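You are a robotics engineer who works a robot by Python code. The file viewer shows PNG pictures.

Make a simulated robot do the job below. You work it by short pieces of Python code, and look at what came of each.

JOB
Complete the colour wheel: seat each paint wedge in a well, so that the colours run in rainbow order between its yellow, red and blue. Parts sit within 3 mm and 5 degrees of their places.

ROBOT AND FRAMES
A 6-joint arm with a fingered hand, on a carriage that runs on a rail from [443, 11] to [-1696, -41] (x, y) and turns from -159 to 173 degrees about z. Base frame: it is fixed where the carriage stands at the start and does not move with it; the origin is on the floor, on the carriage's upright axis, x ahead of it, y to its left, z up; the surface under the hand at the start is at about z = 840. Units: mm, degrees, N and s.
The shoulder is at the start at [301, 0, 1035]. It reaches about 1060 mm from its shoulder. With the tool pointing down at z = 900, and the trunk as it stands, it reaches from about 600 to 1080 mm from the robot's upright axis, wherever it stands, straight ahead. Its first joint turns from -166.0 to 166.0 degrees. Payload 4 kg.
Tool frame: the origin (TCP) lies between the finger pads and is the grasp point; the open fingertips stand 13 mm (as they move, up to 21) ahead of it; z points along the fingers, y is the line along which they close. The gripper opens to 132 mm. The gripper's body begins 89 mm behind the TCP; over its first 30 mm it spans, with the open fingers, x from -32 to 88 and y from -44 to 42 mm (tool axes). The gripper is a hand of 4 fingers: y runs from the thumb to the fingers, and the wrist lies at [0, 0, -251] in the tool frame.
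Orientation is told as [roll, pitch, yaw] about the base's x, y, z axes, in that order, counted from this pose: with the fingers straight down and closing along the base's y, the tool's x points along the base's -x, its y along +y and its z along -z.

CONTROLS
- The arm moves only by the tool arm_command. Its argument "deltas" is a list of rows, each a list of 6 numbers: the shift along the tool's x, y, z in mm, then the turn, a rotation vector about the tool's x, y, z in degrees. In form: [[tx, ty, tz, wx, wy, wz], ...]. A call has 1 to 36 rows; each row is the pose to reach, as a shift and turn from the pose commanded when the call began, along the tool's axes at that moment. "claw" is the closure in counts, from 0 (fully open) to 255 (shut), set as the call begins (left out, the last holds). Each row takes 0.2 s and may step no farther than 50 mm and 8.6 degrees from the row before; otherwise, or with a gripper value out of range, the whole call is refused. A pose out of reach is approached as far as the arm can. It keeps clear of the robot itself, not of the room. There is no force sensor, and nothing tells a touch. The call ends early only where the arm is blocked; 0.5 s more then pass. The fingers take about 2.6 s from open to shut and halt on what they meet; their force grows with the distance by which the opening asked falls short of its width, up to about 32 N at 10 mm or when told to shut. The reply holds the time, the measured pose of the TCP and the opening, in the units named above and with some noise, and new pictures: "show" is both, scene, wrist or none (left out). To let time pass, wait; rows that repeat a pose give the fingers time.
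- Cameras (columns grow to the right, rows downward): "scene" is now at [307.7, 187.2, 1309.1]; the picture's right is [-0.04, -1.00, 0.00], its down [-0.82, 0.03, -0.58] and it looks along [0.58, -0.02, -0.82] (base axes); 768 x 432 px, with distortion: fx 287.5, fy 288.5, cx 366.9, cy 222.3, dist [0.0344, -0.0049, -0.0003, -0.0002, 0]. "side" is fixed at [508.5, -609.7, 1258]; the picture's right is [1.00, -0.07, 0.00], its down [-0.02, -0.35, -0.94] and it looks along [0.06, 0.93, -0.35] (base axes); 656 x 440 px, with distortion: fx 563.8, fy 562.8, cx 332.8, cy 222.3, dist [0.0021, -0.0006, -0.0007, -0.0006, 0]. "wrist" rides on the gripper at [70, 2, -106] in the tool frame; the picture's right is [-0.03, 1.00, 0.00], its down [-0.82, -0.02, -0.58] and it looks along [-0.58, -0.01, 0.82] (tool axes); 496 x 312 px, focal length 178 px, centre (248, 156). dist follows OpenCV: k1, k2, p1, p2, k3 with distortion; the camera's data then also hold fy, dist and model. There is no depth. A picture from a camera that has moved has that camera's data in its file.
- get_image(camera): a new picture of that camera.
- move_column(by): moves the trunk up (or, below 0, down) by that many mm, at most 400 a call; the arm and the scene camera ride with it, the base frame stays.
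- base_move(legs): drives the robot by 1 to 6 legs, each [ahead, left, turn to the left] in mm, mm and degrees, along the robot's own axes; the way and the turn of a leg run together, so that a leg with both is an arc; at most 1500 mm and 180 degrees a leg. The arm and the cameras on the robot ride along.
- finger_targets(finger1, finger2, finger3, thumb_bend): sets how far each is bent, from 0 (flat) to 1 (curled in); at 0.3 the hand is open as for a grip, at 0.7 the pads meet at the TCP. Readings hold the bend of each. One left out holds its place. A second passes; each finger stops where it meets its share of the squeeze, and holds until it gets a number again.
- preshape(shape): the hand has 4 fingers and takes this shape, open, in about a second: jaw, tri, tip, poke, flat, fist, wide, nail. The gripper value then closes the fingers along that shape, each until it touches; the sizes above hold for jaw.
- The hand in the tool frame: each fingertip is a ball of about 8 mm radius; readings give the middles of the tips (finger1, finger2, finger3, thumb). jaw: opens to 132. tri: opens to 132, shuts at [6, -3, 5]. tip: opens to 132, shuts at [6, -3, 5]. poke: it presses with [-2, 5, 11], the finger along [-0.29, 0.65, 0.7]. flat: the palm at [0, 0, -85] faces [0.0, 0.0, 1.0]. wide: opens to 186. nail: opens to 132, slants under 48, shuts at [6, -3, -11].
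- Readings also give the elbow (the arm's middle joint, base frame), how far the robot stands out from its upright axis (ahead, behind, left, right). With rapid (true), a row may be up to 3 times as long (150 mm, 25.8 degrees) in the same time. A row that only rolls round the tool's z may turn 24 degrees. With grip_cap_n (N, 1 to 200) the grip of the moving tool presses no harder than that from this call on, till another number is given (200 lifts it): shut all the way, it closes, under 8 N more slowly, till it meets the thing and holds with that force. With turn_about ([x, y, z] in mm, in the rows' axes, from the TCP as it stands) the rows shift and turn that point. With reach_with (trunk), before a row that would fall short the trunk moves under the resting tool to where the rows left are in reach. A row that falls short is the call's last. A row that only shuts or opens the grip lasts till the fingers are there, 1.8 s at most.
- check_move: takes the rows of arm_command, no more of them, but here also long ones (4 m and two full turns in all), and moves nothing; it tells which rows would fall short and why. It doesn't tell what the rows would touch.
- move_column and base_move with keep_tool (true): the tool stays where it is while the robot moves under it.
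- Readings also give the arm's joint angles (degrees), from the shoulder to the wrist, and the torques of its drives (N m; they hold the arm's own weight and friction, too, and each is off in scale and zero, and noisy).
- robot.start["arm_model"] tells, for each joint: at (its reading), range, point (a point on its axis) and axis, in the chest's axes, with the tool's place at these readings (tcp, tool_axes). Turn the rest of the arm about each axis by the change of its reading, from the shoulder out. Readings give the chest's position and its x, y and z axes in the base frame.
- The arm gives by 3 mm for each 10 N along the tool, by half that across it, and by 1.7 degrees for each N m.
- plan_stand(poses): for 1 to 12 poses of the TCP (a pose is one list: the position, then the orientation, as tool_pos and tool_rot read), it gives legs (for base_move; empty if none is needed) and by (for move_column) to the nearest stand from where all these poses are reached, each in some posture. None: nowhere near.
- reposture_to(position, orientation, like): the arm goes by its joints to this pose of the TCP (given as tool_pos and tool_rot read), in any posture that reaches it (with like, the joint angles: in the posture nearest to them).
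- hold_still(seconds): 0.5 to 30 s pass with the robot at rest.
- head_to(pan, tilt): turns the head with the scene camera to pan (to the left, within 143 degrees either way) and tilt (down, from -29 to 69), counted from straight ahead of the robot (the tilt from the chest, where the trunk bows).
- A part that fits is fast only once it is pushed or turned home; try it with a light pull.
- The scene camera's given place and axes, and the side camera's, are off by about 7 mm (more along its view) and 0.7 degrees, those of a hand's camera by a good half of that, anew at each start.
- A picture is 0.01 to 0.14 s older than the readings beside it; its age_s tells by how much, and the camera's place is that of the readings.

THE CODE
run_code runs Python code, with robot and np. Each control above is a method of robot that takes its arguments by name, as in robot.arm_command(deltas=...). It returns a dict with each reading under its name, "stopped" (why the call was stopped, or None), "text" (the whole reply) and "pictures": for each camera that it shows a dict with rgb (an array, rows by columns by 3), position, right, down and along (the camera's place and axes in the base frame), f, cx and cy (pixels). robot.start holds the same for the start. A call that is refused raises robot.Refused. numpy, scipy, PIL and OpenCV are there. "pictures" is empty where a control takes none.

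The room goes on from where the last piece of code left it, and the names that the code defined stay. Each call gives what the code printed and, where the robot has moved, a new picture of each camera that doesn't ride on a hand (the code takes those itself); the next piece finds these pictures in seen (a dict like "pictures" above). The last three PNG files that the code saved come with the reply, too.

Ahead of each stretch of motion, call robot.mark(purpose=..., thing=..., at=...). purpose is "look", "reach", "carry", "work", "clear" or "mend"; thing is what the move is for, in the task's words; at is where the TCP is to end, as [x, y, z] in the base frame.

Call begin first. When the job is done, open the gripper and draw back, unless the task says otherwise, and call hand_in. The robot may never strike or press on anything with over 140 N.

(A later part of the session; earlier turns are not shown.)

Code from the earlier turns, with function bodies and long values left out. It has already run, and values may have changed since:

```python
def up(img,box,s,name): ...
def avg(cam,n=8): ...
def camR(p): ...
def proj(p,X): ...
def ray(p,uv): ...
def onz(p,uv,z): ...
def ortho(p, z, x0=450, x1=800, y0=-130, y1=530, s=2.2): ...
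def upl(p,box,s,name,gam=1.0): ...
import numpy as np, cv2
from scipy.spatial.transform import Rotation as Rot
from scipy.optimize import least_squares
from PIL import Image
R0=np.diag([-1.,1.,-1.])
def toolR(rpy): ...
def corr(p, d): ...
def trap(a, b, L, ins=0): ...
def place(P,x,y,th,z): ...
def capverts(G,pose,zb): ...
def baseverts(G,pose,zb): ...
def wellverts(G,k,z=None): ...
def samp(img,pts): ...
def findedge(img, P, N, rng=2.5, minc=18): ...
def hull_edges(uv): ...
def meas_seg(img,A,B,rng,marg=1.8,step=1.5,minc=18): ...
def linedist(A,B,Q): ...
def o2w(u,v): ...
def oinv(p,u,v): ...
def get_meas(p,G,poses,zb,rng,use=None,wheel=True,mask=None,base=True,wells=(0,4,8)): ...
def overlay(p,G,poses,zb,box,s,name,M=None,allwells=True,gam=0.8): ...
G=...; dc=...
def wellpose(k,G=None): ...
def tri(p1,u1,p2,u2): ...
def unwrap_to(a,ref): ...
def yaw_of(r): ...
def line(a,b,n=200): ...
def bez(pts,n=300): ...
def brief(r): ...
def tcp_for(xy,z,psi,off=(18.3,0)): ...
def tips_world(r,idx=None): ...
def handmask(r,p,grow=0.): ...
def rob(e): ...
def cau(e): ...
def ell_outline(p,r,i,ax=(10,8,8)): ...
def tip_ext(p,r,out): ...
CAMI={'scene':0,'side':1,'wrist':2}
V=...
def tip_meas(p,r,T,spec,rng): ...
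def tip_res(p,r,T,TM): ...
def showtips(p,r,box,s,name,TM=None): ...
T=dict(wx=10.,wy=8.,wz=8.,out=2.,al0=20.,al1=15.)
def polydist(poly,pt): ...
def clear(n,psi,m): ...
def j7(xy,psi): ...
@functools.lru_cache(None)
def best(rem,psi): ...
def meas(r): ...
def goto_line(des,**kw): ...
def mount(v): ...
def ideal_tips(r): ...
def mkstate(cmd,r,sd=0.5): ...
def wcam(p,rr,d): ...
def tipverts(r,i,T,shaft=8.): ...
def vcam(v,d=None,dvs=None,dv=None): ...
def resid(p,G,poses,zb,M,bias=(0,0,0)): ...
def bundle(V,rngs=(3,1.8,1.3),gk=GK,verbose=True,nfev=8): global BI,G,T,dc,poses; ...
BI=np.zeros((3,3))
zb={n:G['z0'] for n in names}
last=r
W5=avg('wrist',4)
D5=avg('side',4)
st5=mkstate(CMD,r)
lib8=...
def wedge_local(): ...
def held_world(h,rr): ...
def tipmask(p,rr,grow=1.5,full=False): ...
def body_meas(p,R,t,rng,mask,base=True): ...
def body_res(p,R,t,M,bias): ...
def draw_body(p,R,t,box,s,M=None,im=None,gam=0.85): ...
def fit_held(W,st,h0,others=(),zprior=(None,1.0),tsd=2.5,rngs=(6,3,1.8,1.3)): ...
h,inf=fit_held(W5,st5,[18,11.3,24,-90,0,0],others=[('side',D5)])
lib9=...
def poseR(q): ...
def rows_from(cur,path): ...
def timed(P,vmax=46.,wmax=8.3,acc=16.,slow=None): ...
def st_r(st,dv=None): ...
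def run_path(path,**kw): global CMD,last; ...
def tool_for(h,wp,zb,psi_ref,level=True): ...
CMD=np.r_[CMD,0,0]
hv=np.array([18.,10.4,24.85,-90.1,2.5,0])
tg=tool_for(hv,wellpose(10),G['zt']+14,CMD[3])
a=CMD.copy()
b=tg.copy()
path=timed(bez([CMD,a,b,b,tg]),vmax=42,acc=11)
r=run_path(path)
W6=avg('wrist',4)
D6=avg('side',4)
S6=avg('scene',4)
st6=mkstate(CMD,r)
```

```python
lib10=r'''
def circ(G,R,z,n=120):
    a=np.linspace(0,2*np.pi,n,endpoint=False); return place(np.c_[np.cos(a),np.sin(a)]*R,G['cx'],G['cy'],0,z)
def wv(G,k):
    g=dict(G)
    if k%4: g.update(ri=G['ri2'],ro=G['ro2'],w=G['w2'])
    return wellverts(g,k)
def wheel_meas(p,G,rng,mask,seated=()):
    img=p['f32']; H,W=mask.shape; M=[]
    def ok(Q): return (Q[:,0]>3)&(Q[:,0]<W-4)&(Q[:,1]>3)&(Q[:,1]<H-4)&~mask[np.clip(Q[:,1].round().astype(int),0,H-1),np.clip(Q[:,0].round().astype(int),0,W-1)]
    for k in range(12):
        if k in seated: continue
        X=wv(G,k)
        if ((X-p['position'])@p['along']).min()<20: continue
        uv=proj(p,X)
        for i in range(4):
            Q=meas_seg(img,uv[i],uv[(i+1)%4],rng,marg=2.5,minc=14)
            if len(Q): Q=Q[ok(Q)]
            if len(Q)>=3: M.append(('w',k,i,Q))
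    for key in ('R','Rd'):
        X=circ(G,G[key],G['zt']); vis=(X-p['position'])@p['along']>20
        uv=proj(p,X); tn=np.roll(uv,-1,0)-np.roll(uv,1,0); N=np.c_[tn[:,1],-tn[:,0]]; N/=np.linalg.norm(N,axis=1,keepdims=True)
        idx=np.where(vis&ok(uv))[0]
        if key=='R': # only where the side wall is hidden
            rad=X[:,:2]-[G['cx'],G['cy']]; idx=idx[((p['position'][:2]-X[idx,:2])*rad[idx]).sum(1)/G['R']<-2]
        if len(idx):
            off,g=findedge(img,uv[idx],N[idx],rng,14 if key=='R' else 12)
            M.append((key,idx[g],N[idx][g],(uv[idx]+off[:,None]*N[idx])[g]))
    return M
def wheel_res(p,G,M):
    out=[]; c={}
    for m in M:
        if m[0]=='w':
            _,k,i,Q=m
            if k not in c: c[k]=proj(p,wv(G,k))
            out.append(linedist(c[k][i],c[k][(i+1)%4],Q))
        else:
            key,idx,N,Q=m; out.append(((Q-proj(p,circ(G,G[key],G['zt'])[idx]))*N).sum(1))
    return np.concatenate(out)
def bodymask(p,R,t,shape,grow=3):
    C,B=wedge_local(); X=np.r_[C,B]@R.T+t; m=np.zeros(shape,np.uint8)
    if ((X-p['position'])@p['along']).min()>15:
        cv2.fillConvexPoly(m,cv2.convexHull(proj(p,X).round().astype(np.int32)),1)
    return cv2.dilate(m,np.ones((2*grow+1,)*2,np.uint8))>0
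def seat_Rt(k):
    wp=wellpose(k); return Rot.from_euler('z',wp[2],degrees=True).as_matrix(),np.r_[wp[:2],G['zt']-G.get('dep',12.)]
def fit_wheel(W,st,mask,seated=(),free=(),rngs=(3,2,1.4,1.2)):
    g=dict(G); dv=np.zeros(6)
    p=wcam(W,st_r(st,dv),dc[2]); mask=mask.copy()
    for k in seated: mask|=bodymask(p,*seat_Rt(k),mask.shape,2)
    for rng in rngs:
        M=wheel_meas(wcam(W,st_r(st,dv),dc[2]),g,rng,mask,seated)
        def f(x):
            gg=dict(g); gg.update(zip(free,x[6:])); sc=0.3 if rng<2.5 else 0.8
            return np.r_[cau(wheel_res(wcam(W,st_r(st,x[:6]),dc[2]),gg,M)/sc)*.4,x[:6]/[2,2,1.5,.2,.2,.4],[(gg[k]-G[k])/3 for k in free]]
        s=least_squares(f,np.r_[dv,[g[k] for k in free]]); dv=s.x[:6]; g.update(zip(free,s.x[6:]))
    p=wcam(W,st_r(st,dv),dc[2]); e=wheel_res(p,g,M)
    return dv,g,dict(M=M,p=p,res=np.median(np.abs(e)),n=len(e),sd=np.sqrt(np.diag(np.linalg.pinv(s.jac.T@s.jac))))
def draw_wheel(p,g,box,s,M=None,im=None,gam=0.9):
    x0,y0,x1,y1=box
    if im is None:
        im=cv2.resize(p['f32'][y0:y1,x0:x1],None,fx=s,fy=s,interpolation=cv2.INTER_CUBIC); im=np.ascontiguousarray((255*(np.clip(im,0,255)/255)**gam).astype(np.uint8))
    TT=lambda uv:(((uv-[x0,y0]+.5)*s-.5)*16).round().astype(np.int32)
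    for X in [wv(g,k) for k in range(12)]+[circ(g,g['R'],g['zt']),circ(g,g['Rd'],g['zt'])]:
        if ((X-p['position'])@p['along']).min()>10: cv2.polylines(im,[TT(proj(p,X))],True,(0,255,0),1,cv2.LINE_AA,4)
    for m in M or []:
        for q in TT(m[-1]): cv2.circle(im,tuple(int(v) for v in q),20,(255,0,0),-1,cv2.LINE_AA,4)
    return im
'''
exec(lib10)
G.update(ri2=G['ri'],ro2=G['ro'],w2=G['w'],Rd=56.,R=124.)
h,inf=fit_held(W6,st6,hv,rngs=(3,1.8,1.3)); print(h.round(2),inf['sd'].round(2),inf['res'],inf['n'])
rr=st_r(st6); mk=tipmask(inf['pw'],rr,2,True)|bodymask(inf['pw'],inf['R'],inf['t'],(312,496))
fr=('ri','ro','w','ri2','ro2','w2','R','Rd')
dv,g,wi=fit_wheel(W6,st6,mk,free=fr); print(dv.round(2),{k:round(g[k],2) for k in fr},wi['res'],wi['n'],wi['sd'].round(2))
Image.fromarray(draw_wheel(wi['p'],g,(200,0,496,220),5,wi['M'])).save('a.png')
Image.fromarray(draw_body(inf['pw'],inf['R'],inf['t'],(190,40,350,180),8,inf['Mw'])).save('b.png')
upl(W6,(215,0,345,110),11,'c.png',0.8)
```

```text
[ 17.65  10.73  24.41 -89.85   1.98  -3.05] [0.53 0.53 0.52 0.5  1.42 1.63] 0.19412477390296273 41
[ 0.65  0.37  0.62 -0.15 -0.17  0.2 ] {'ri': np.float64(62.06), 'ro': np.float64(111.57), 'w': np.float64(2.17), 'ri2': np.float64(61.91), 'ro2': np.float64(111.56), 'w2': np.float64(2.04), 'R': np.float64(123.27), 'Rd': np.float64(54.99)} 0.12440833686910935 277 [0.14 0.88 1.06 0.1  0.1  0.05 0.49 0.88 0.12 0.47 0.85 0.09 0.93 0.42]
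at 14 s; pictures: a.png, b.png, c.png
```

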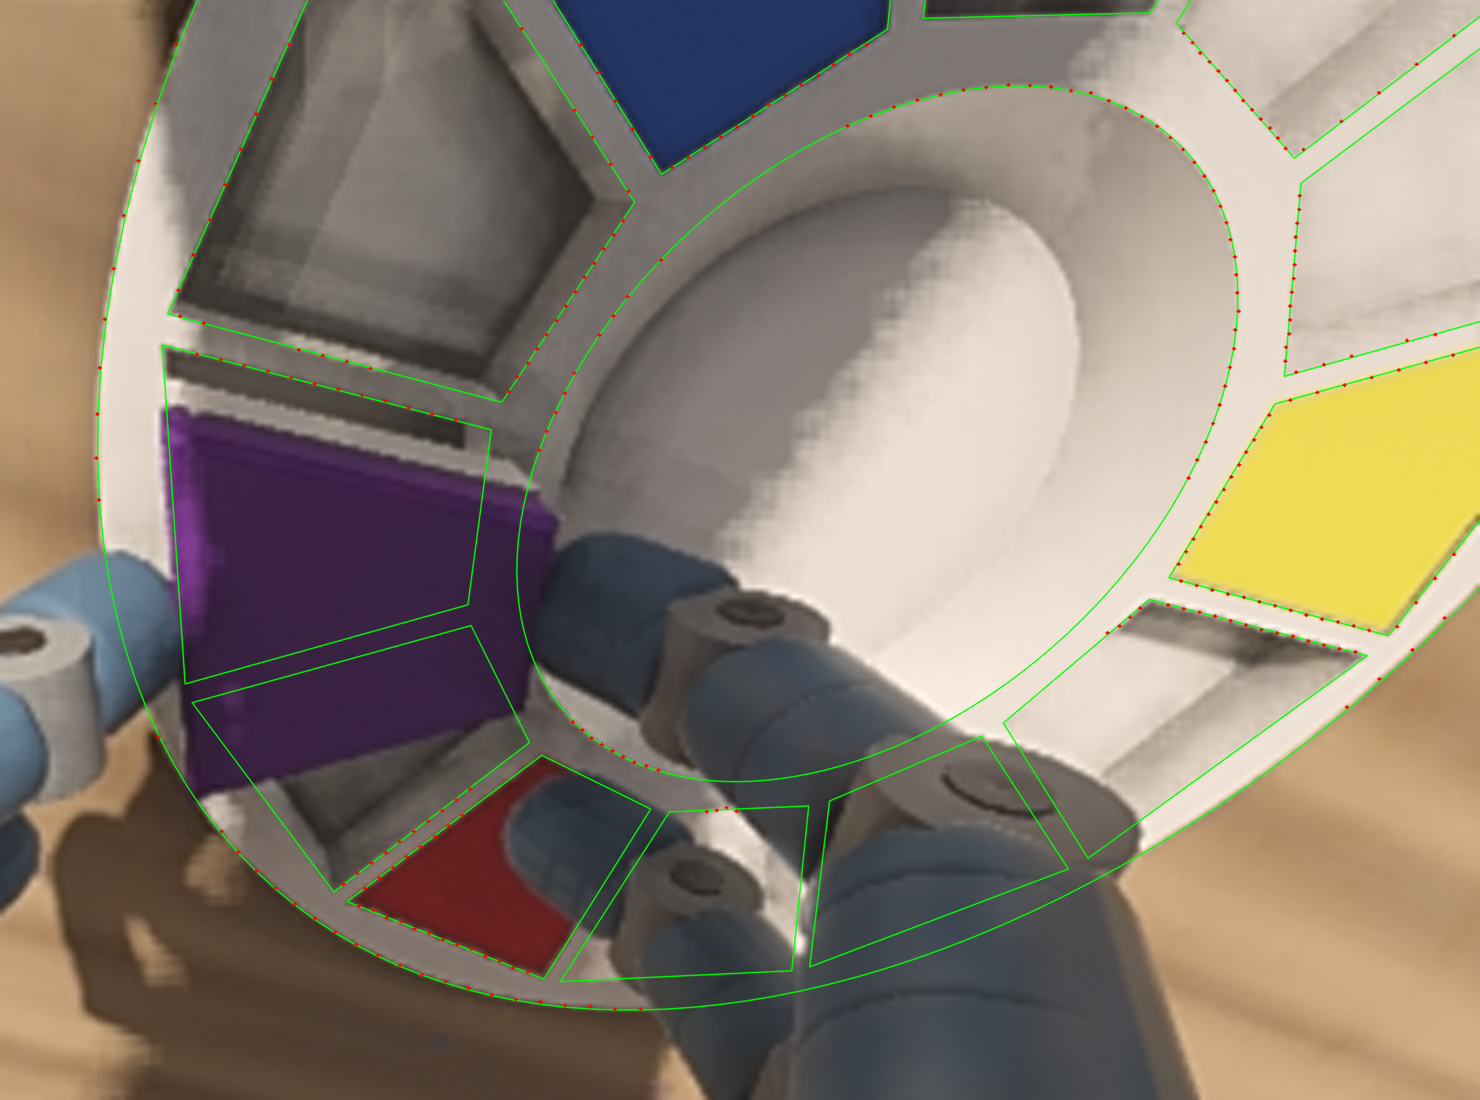

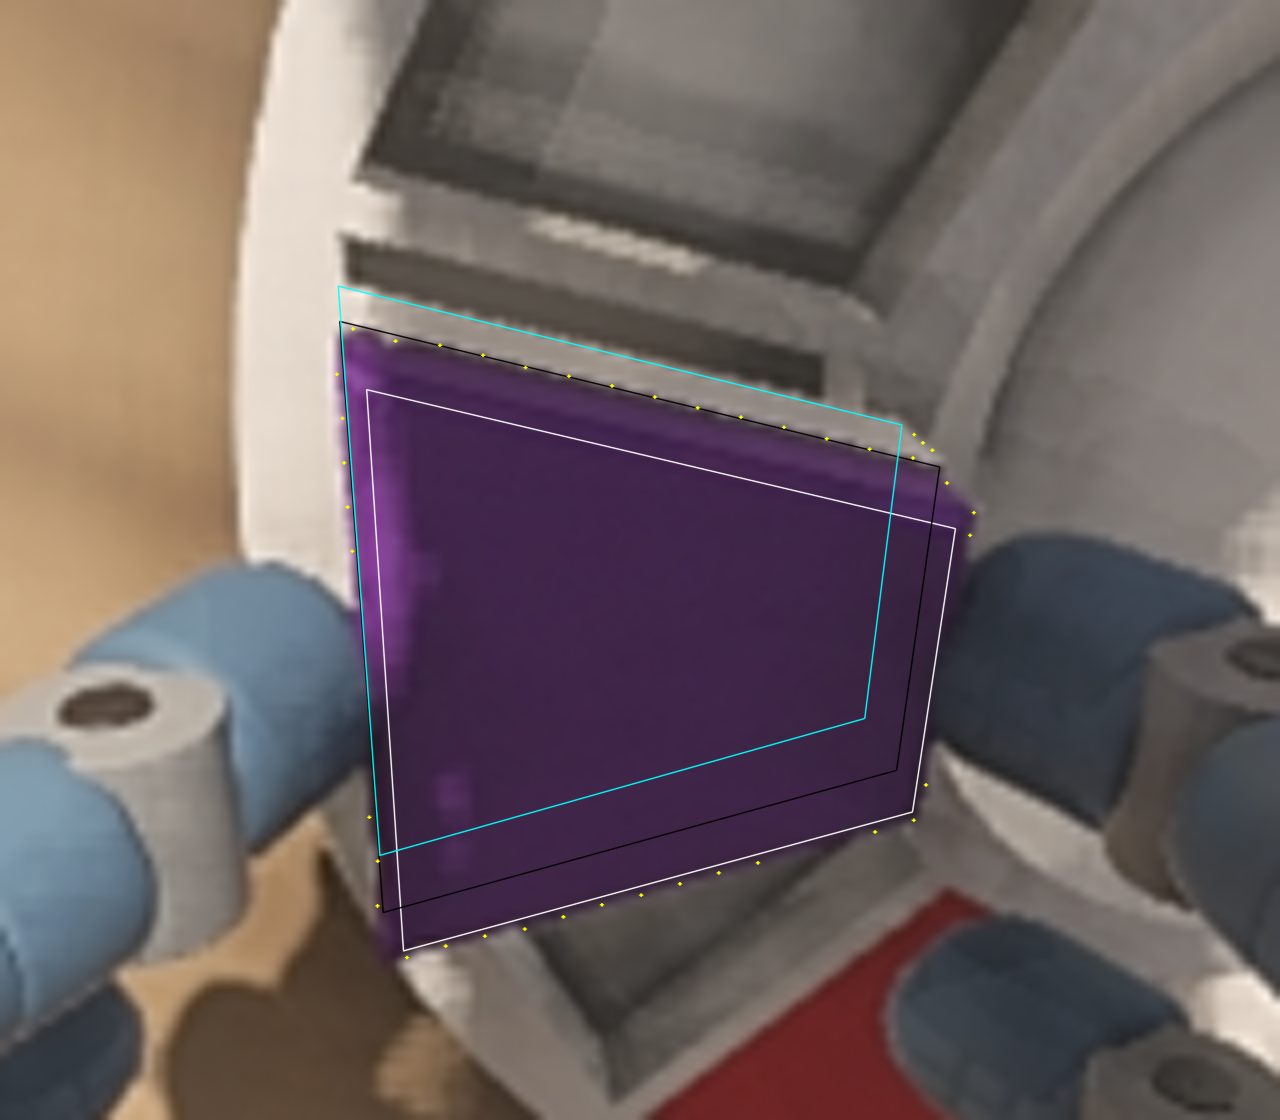

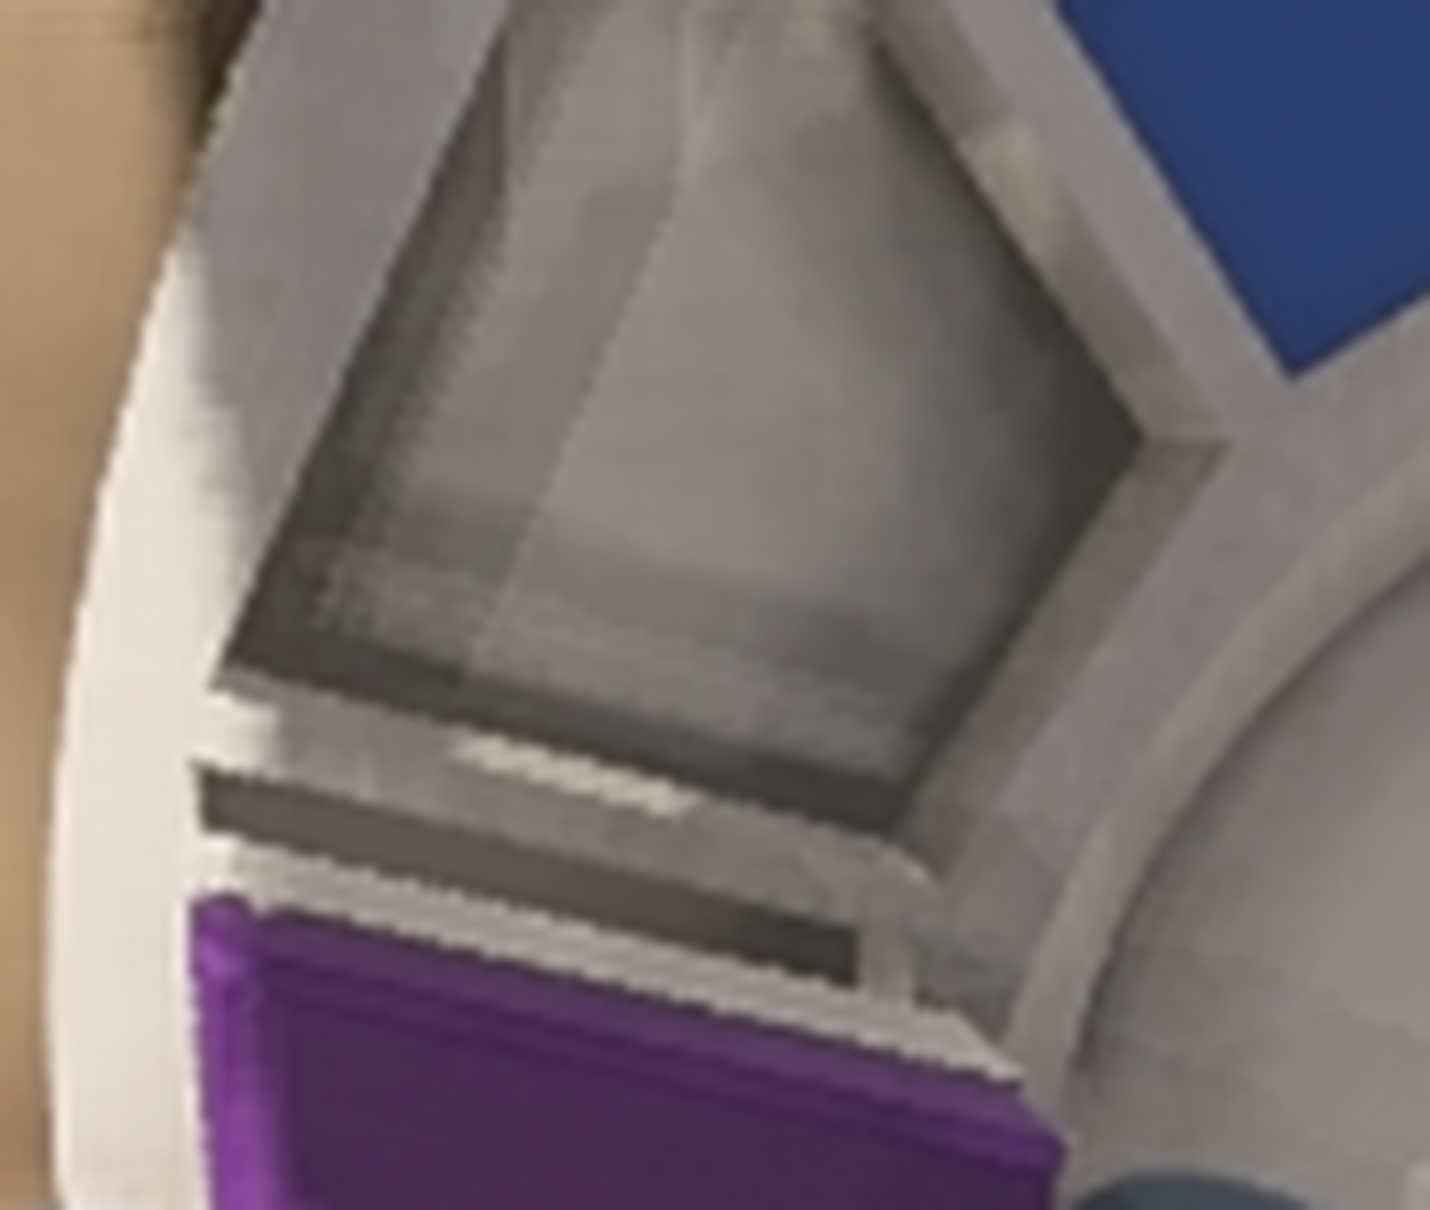

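```python
p=wi['p']
def closest_on_vertical(p,uv,xy):
    d=ray(p,uv)[0]; o=p['position']; t=((np.array(xy)-o[:2])@d[:2])/(d[:2]@d[:2]); return o+t*d, np.linalg.norm((o+t*d)[:2]-xy)
X=wv(g,9)
for uv in ([215+1140/11-.5,437/11-.5],[215+905/11-.5,800/11-.5]):
    i=np.argmin(np.linalg.norm(proj(p,X)-uv,axis=1)); q,e=closest_on_vertical(p,uv,X[i,:2]); print('depth',g['zt']-q[2],e)
X=wv(g,3); uv=[200+1235/5-.5,665/5-.5]
X=wv(g,11); uv=[200+335/5-.5,845/5-.5]; i=np.argmin(np.linalg.norm(proj(p,X)-uv,axis=1)); q,e=closest_on_vertical(p,uv,X[i,:2]); print('depth',g['zt']-q[2],e)
exec(lib8.replace("<3.5: continue","<2.3: continue"))
for W,st,oth in ((W5,st5,[('side',D5)]),(W6,st6,[]),(W6,st6,[('side',D6),('scene',S6)])):
    h,inf=fit_held(W,st,hv,others=oth,rngs=(2.2,1.6,1.3,1.2)); print(h.round(2),inf['sd'].round(2),inf['res'],inf['n'],inf['e'].round(2))
Image.fromarray(draw_body(inf['pw'],inf['R'],inf['t'],(190,40,350,180),8,inf['Mw'])).save('a.png')
Image.fromarray(draw_body(inf['oc'][0][0],inf['R'],inf['t']+inf['e'][:3],(360,200,450,270),12,inf['Mo'][0])).save('b.png')
Image.fromarray(draw_body(inf['oc'][1][0],inf['R'],inf['t']+inf['e'][3:],(265,115,345,185),12,inf['Mo'][1])).save('c.png')
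```

```text
depth 15.437931336197039 0.11256371377503357
depth 16.04596936842961 2.968819284183037
depth 15.292893845112644 2.2113782053455635
[ 17.97  10.45  25.   -90.05   2.65  -0.03] [0.21 0.31 0.4  0.32 0.81 0.63] 0.07213767014673117 59 [ 0.47 -0.03  0.54]
[ 17.81  10.64  24.35 -89.92   2.2   -2.47] [0.27 0.5  0.46 0.41 1.33 0.93] 0.16774830803221014 57 []
[ 18.09  10.14  24.15 -90.28   3.44  -0.93] [0.22 0.34 0.4  0.34 0.88 0.83] 0.18478548225156494 59 [0.62 0.16 0.61 0.36 0.54 0.58]
at 14 s; pictures: a.png, b.png, c.png
```

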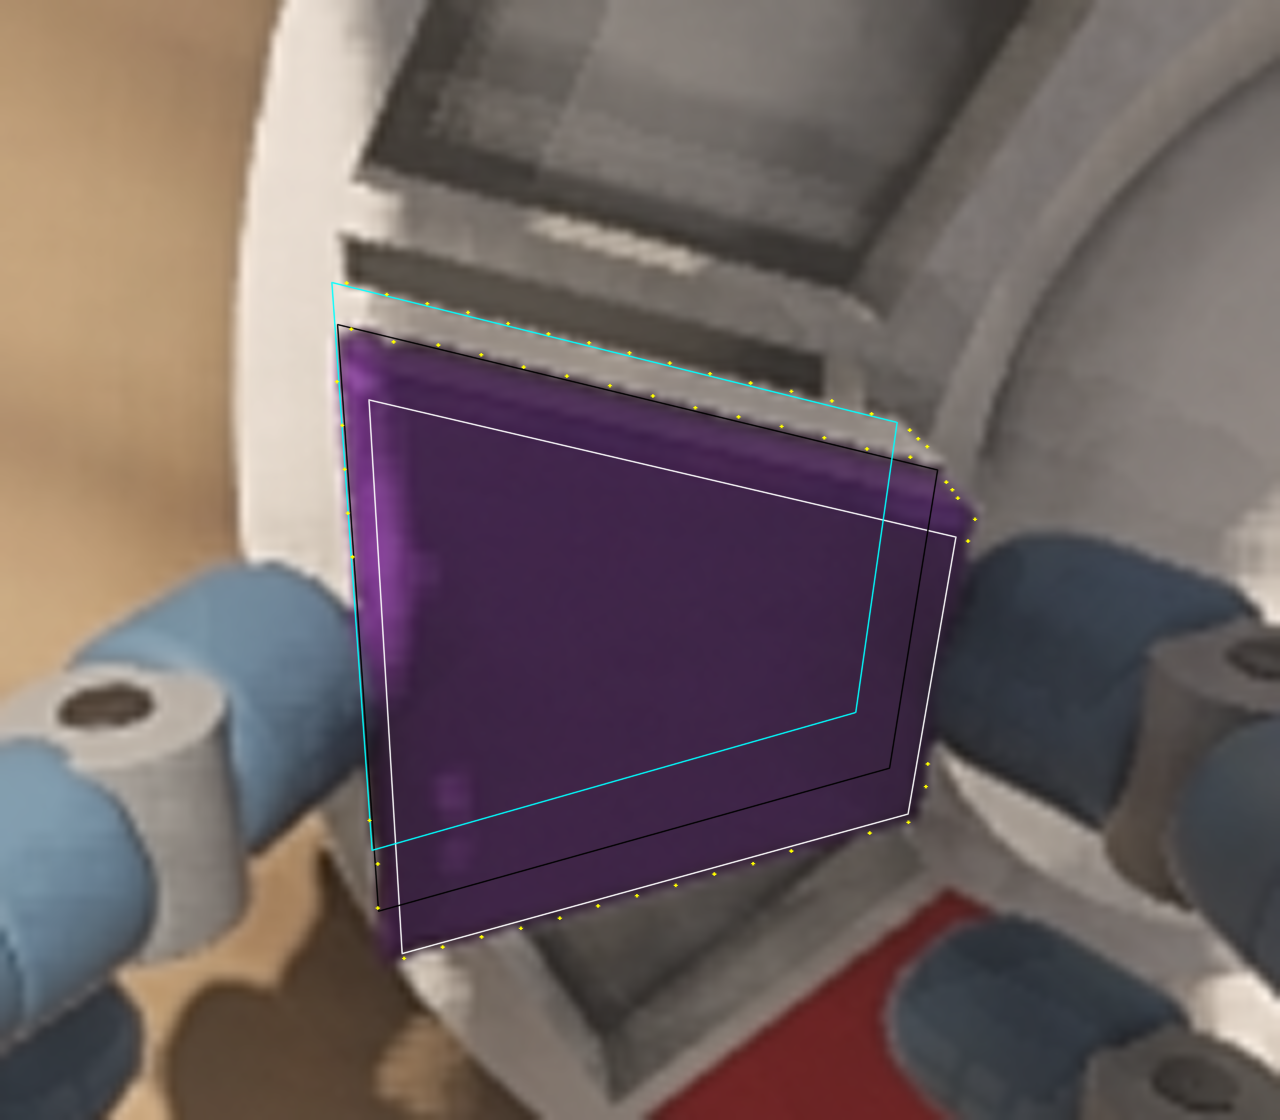

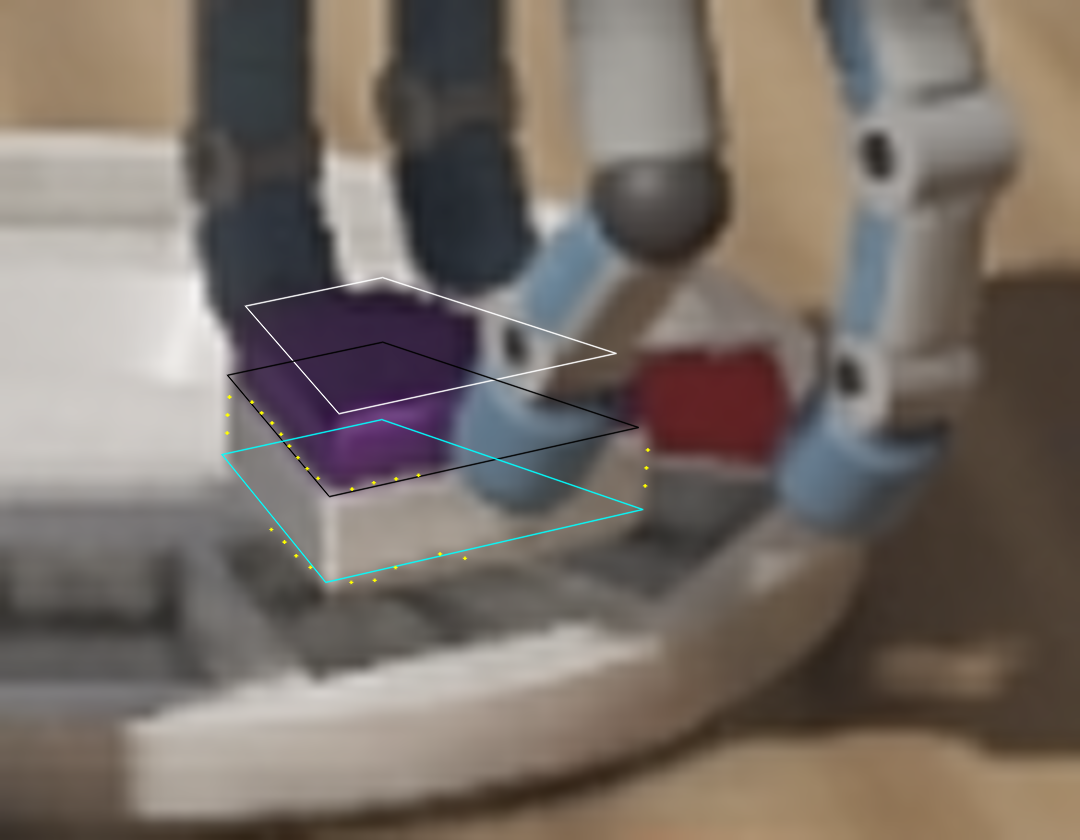

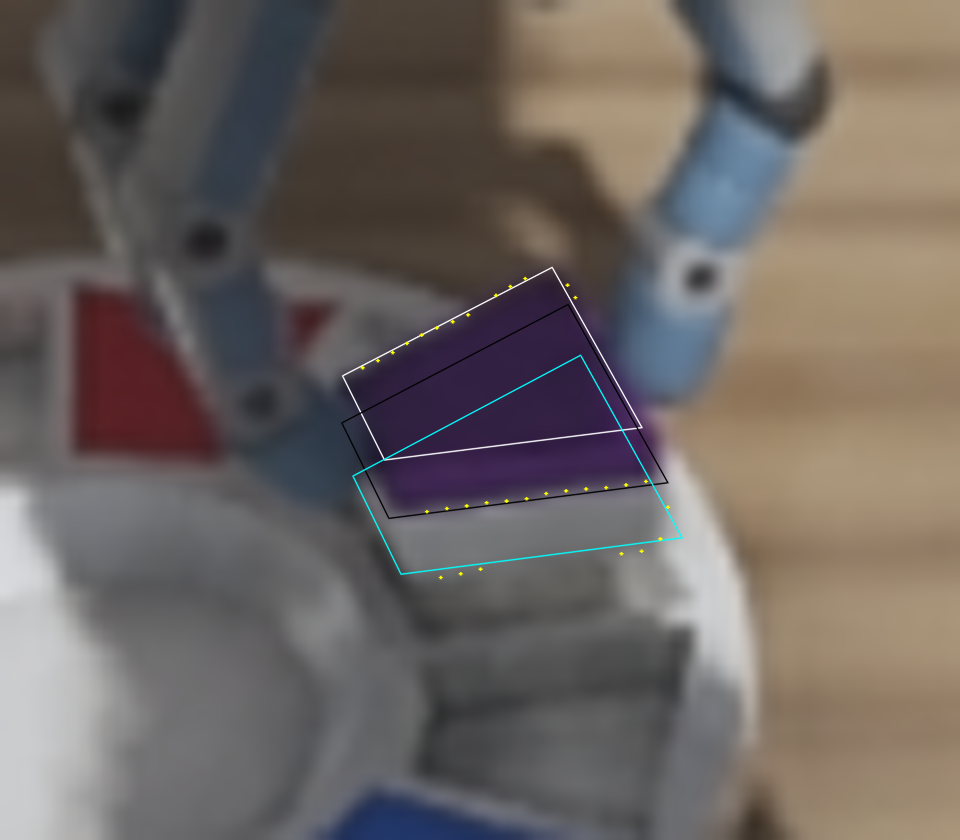

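```python
def floor_overlay(p,g,box,s,name,variants,ks,gam=0.8):
    x0,y0,x1,y1=box
    im=cv2.resize(p['f32'][y0:y1,x0:x1],None,fx=s,fy=s,interpolation=cv2.INTER_CUBIC); im=np.ascontiguousarray((255*(np.clip(im,0,255)/255)**gam).astype(np.uint8))
    TT=lambda uv:(((uv-[x0,y0]+.5)*s-.5)*16).round().astype(np.int32)
    for d,t,c in variants:
        gg=dict(g); gg.update(ri2=g['ri2']+t,ro2=g['ro2']-t,w2=g['w2']+t,zt=g['zt']-d)
        for k in ks:
            for q in TT(proj(p,wv(gg,k))): cv2.circle(im,tuple(int(v) for v in q),50,c,-1,cv2.LINE_AA,4)
    Image.fromarray(im).save(name)
var=[(0,0,(0,255,0)),(15.4,0,(255,0,0)),(12,0,(0,0,255)),(11,1.6,(255,255,0))]
floor_overlay(wi['p'],g,(220,0,496,200),5.5,'a.png',var,(9,10,11,3,5,6,7),1.2)
floor_overlay(vcam(V[6]),G,(295,205,445,275),10,'b.png',var,(1,2,3,5,6,7,9,10,11),1.2)
floor_overlay(vcam(V[0]),G,(185,168,335,292),10,'c.png',var,(1,2,3,5,6,7,9,10,11),0.8)
```

```text
at 14 s; pictures: a.png, b.png, c.png
```

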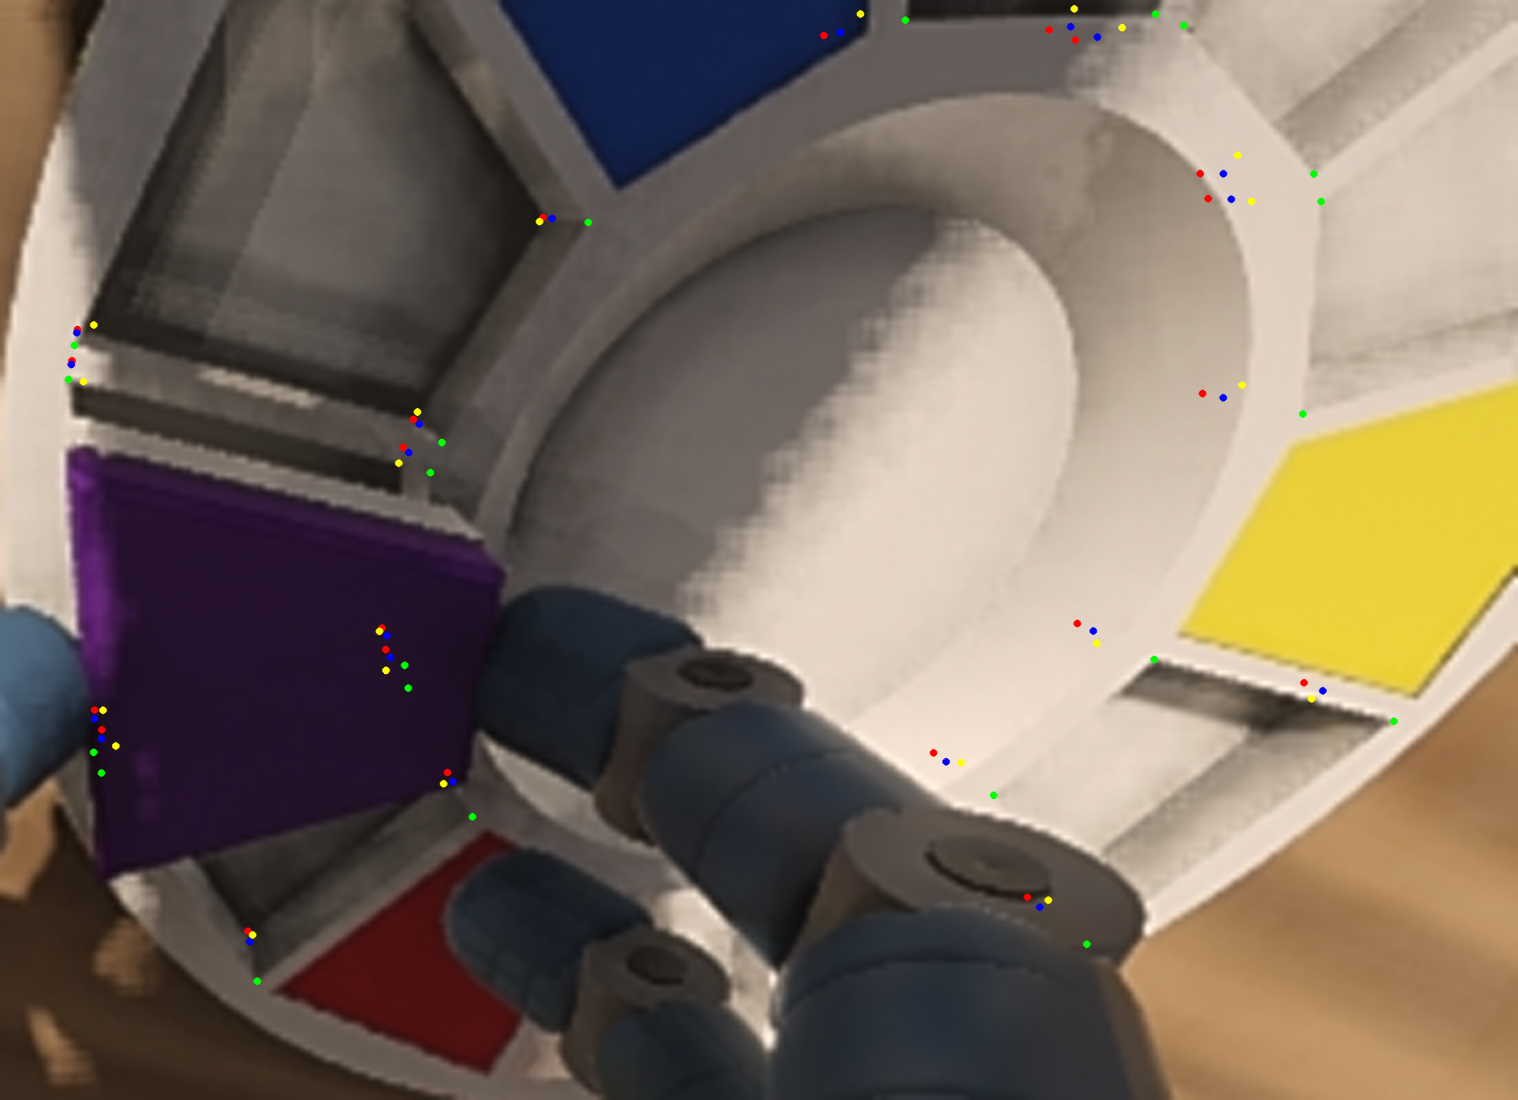

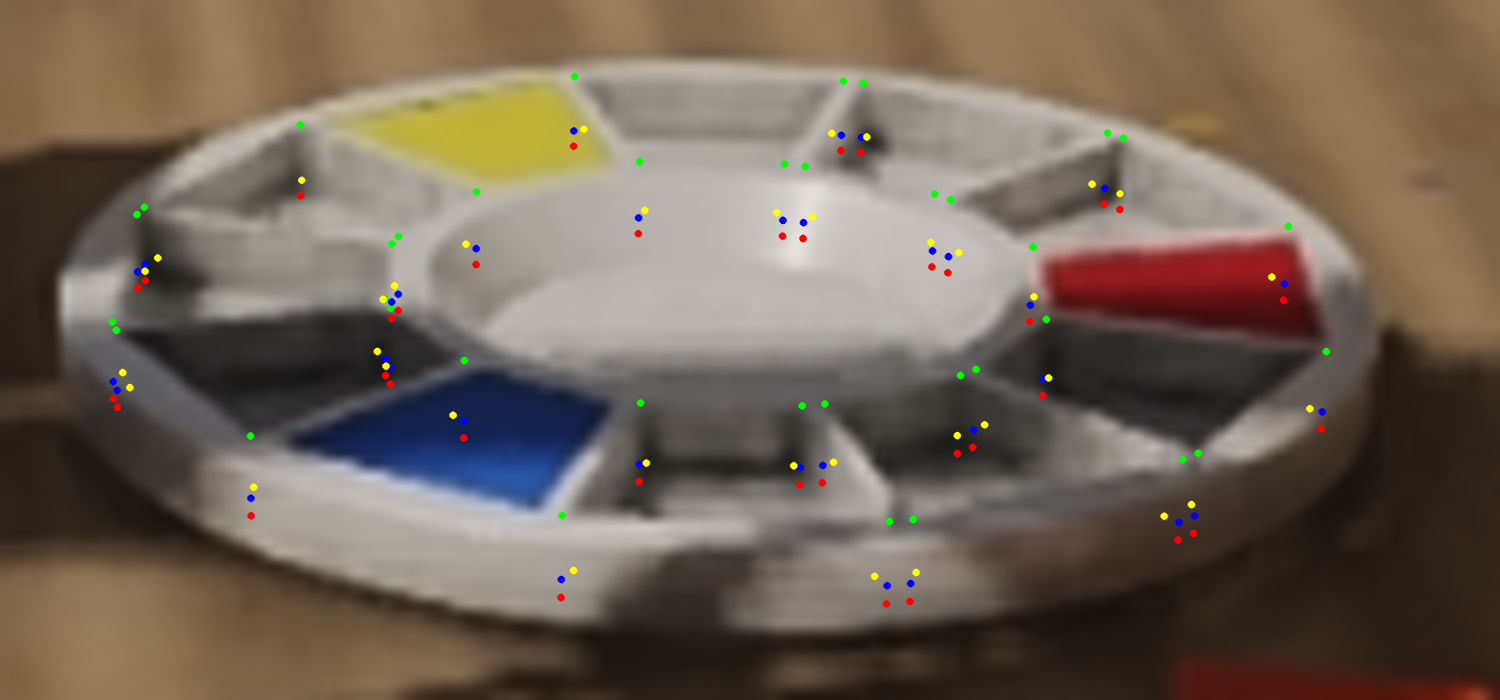

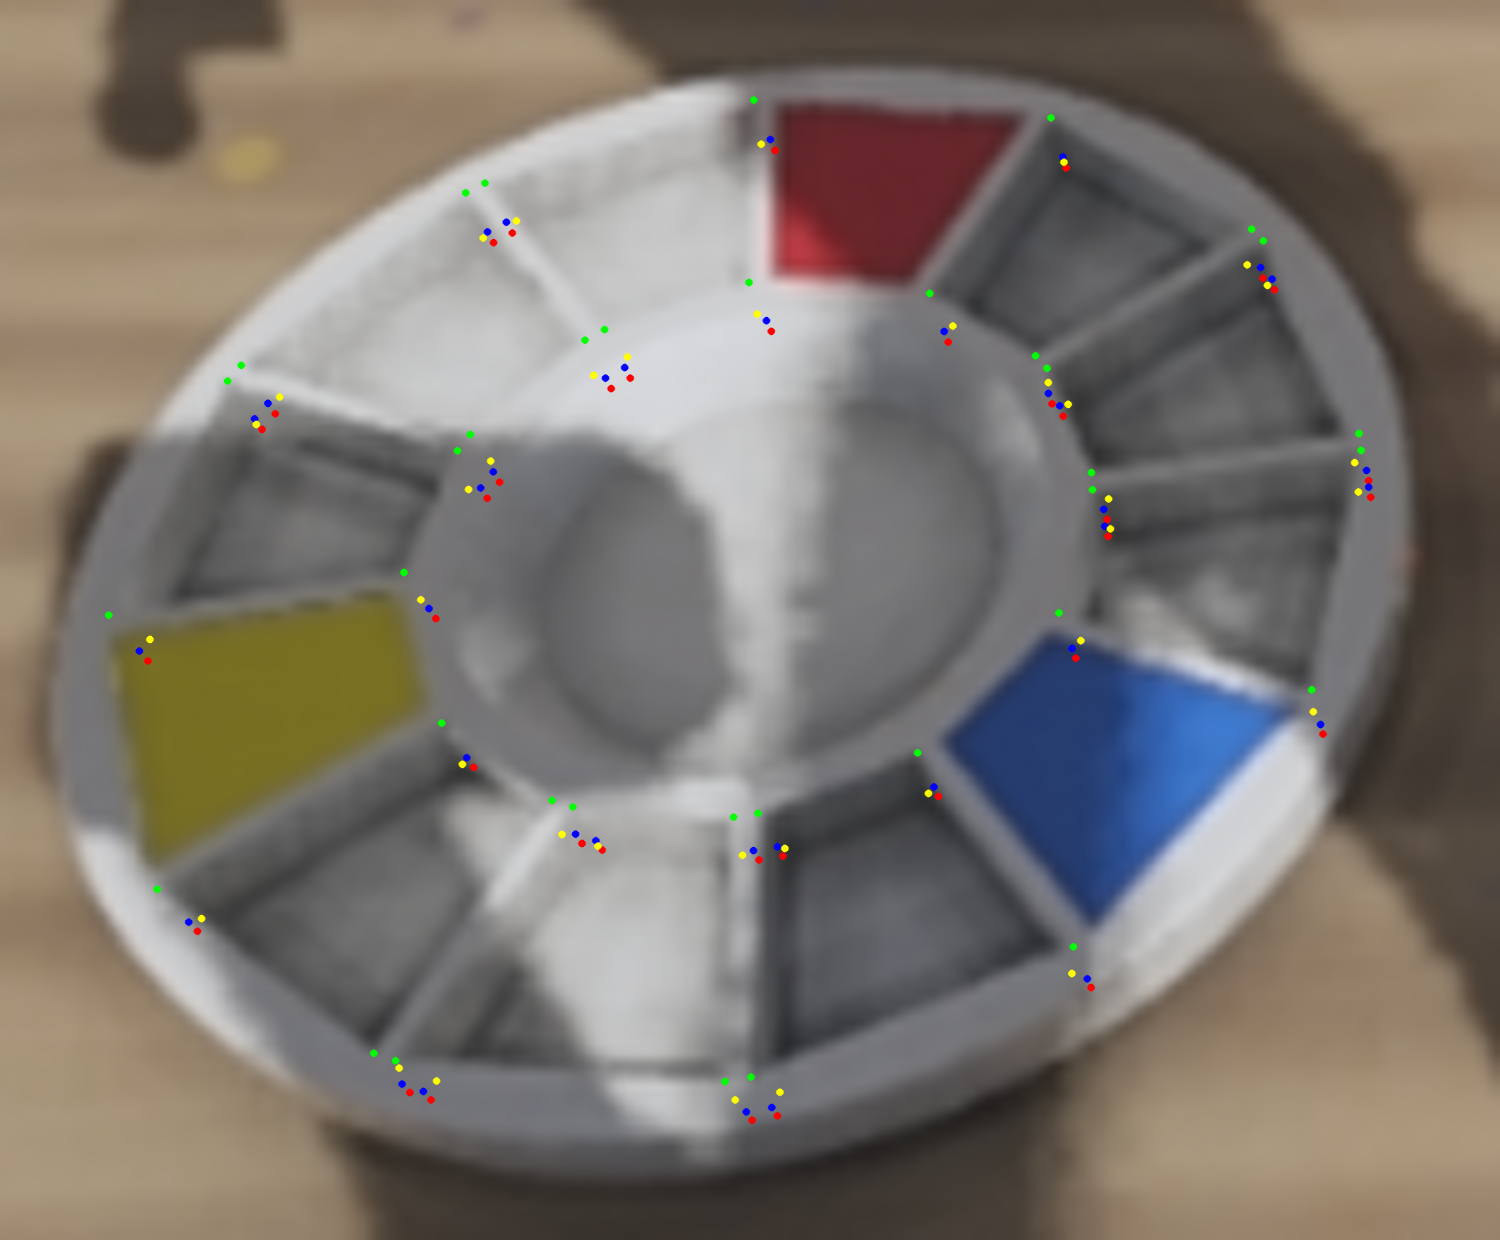

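```python
G.update({k:float(g[k]) for k in fr}); G['dep']=13.5
lib11=r'''
def wellpose(k):
    th=G['th']+30*k; r=(G['ri2']+G['ro2'])/2
    return np.array([G['cx']+r*np.cos(np.radians(th)),G['cy']+r*np.sin(np.radians(th)),th])
def wedge_cmd(h,k,out,dz,beta,dv,psi_ref,c5=0.):
    wp=wellpose(k); u=np.array([np.cos(np.radians(wp[2])),np.sin(np.radians(wp[2]))])
    sg=1 if np.sin(np.radians(h[3]))<0 else -1   # +1: narrow end at tool +y
    q=np.r_[0,0,0,unwrap_to(wp[2]-h[3],psi_ref)-dv[5],sg*beta-h[4],-c5*h[5]]
    R=Rot.from_rotvec(np.radians(dv[3:])).as_matrix()@poseR(q)
    q[:3]=np.r_[wp[:2]+out*u,G['zt']+dz]-R@np.array(h[:3])-dv[:3]; return q
def rel_to_well(R,t,k):
    wp=wellpose(k); Rw=Rot.from_euler('z',wp[2],degrees=True).as_matrix()
    d=Rw.T@(t-np.r_[wp[:2],G['zt']]); w=np.degrees(Rot.from_matrix(Rw.T@R).as_rotvec())
    return np.r_[d,w]   # out, ccw, up ; roll about radial, about tangential(-: narrow down), yaw
def hover_look(h0,k,seated,others=True,save=True,n=3):
    global Wl,stl
    Wl=avg('wrist',n); stl=mkstate(CMD,last); oth=[(c,avg(c,2)) for c in ('side','scene')] if others else []
    h,inf=fit_held(Wl,stl,h0,others=oth,rngs=(3,2,1.4,1.2),zprior=(None,0.6))
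    rr=st_r(stl); mk=tipmask(inf['pw'],rr,2,True)|bodymask(inf['pw'],inf['R'],inf['t'],(312,496))
    dv,g,wi=fit_wheel(Wl,stl,mk,seated=seated)
    R,t=held_world(h,st_r(stl,dv)); rel=rel_to_well(R,t,k)
    print('held',h.round(2),'sd',inf['sd'].round(2),'res',round(inf['res'],2),inf['n']); print('dv',dv.round(2),'sd',wi['sd'].round(2),'res',round(wi['res'],2),wi['n']); print('rel out,ccw,up,roll,pitch,yaw',rel.round(2))
    if save:
        box=(100,0,400,210); im=draw_wheel(wi['p'],g,box,5,wi['M']); im=draw_body(inf['pw'],inf['R'],inf['t'],box,5,inf['Mw'],im); Image.fromarray(im).save('a.png')
    return h,dv,rel
'''
exec(lib11)
h=np.array([18.0,10.35,24.6,-90.1,2.8,-0.7])
dv,g,wi=fit_wheel(W6,st6,mk); print(dv.round(2),wi['res'])
print(rel_to_well(*held_world(h,st_r(st6,dv)),10).round(2))
steps=[(1.2,9,2.5),(2,3.5,5),(2,0.2,5),(0.9,-0.5,5),(-0.1,-1.0,5)]
path=[wedge_cmd(h,10,*s,dv,CMD[3]) for s in steps]; print(np.round(path,2))
r=run_path(path); brief(r)
h2,dv2,rel=hover_look(h,10,())
upl(Wl,(190,40,350,180),8,'b.png',0.85)
```

```text
[ 0.65  0.37  0.62 -0.15 -0.17  0.2 ] 0.12432447472168917
[ 0.4   0.75 14.8   0.8  -0.5   0.19]
[[696.6  293.38 895.19  23.59  -0.3    0.  ]
 [696.48 293.64 890.12  23.59   2.2    0.  ]
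 [696.48 293.64 886.82  23.59   2.2    0.  ]
 [696.04 294.65 886.12  23.59   2.2    0.  ]
 [695.64 295.56 885.62  23.59   2.2    0.  ]]
t 15.0 pos [696.0, 295.4, 886.1] rot [-2.2, -0.1, 23.5] open 43.8 bend [0.5, 0.48, 0.48, 0.64] 
 tips [[17.7, 41.1, 6.9], [-18.2, 43.8, 4.9], [-18.1, -44.3, 4.4], [18.3, -18.4, 5.1]] 
 q [-30.4, 37.4, 0.0, 92.4, -2.8, 50.4, -81.3] tq [0.19, -24.81, 0.11, -7.15, -0.13, -0.07, 0.04] cmd [695.64 295.56 885.62  23.59   2.2    0.  ]
held [ 17.76  10.97  24.55 -89.71   2.31  -0.98] sd [0.23 0.39 0.35 0.36 1.02 0.83] res 0.19 53
dv [ 1.06 -0.44 -0.43 -0.09 -0.23 -0.06] sd [0.11 0.1  0.17 0.09 0.09 0.05] res 0.12 210
rel out,ccw,up,roll,pitch,yaw [ 0.1   0.37 -2.04  1.13 -4.68  0.15]
at 15 s; pictures: scene, side, a.png, b.png
```

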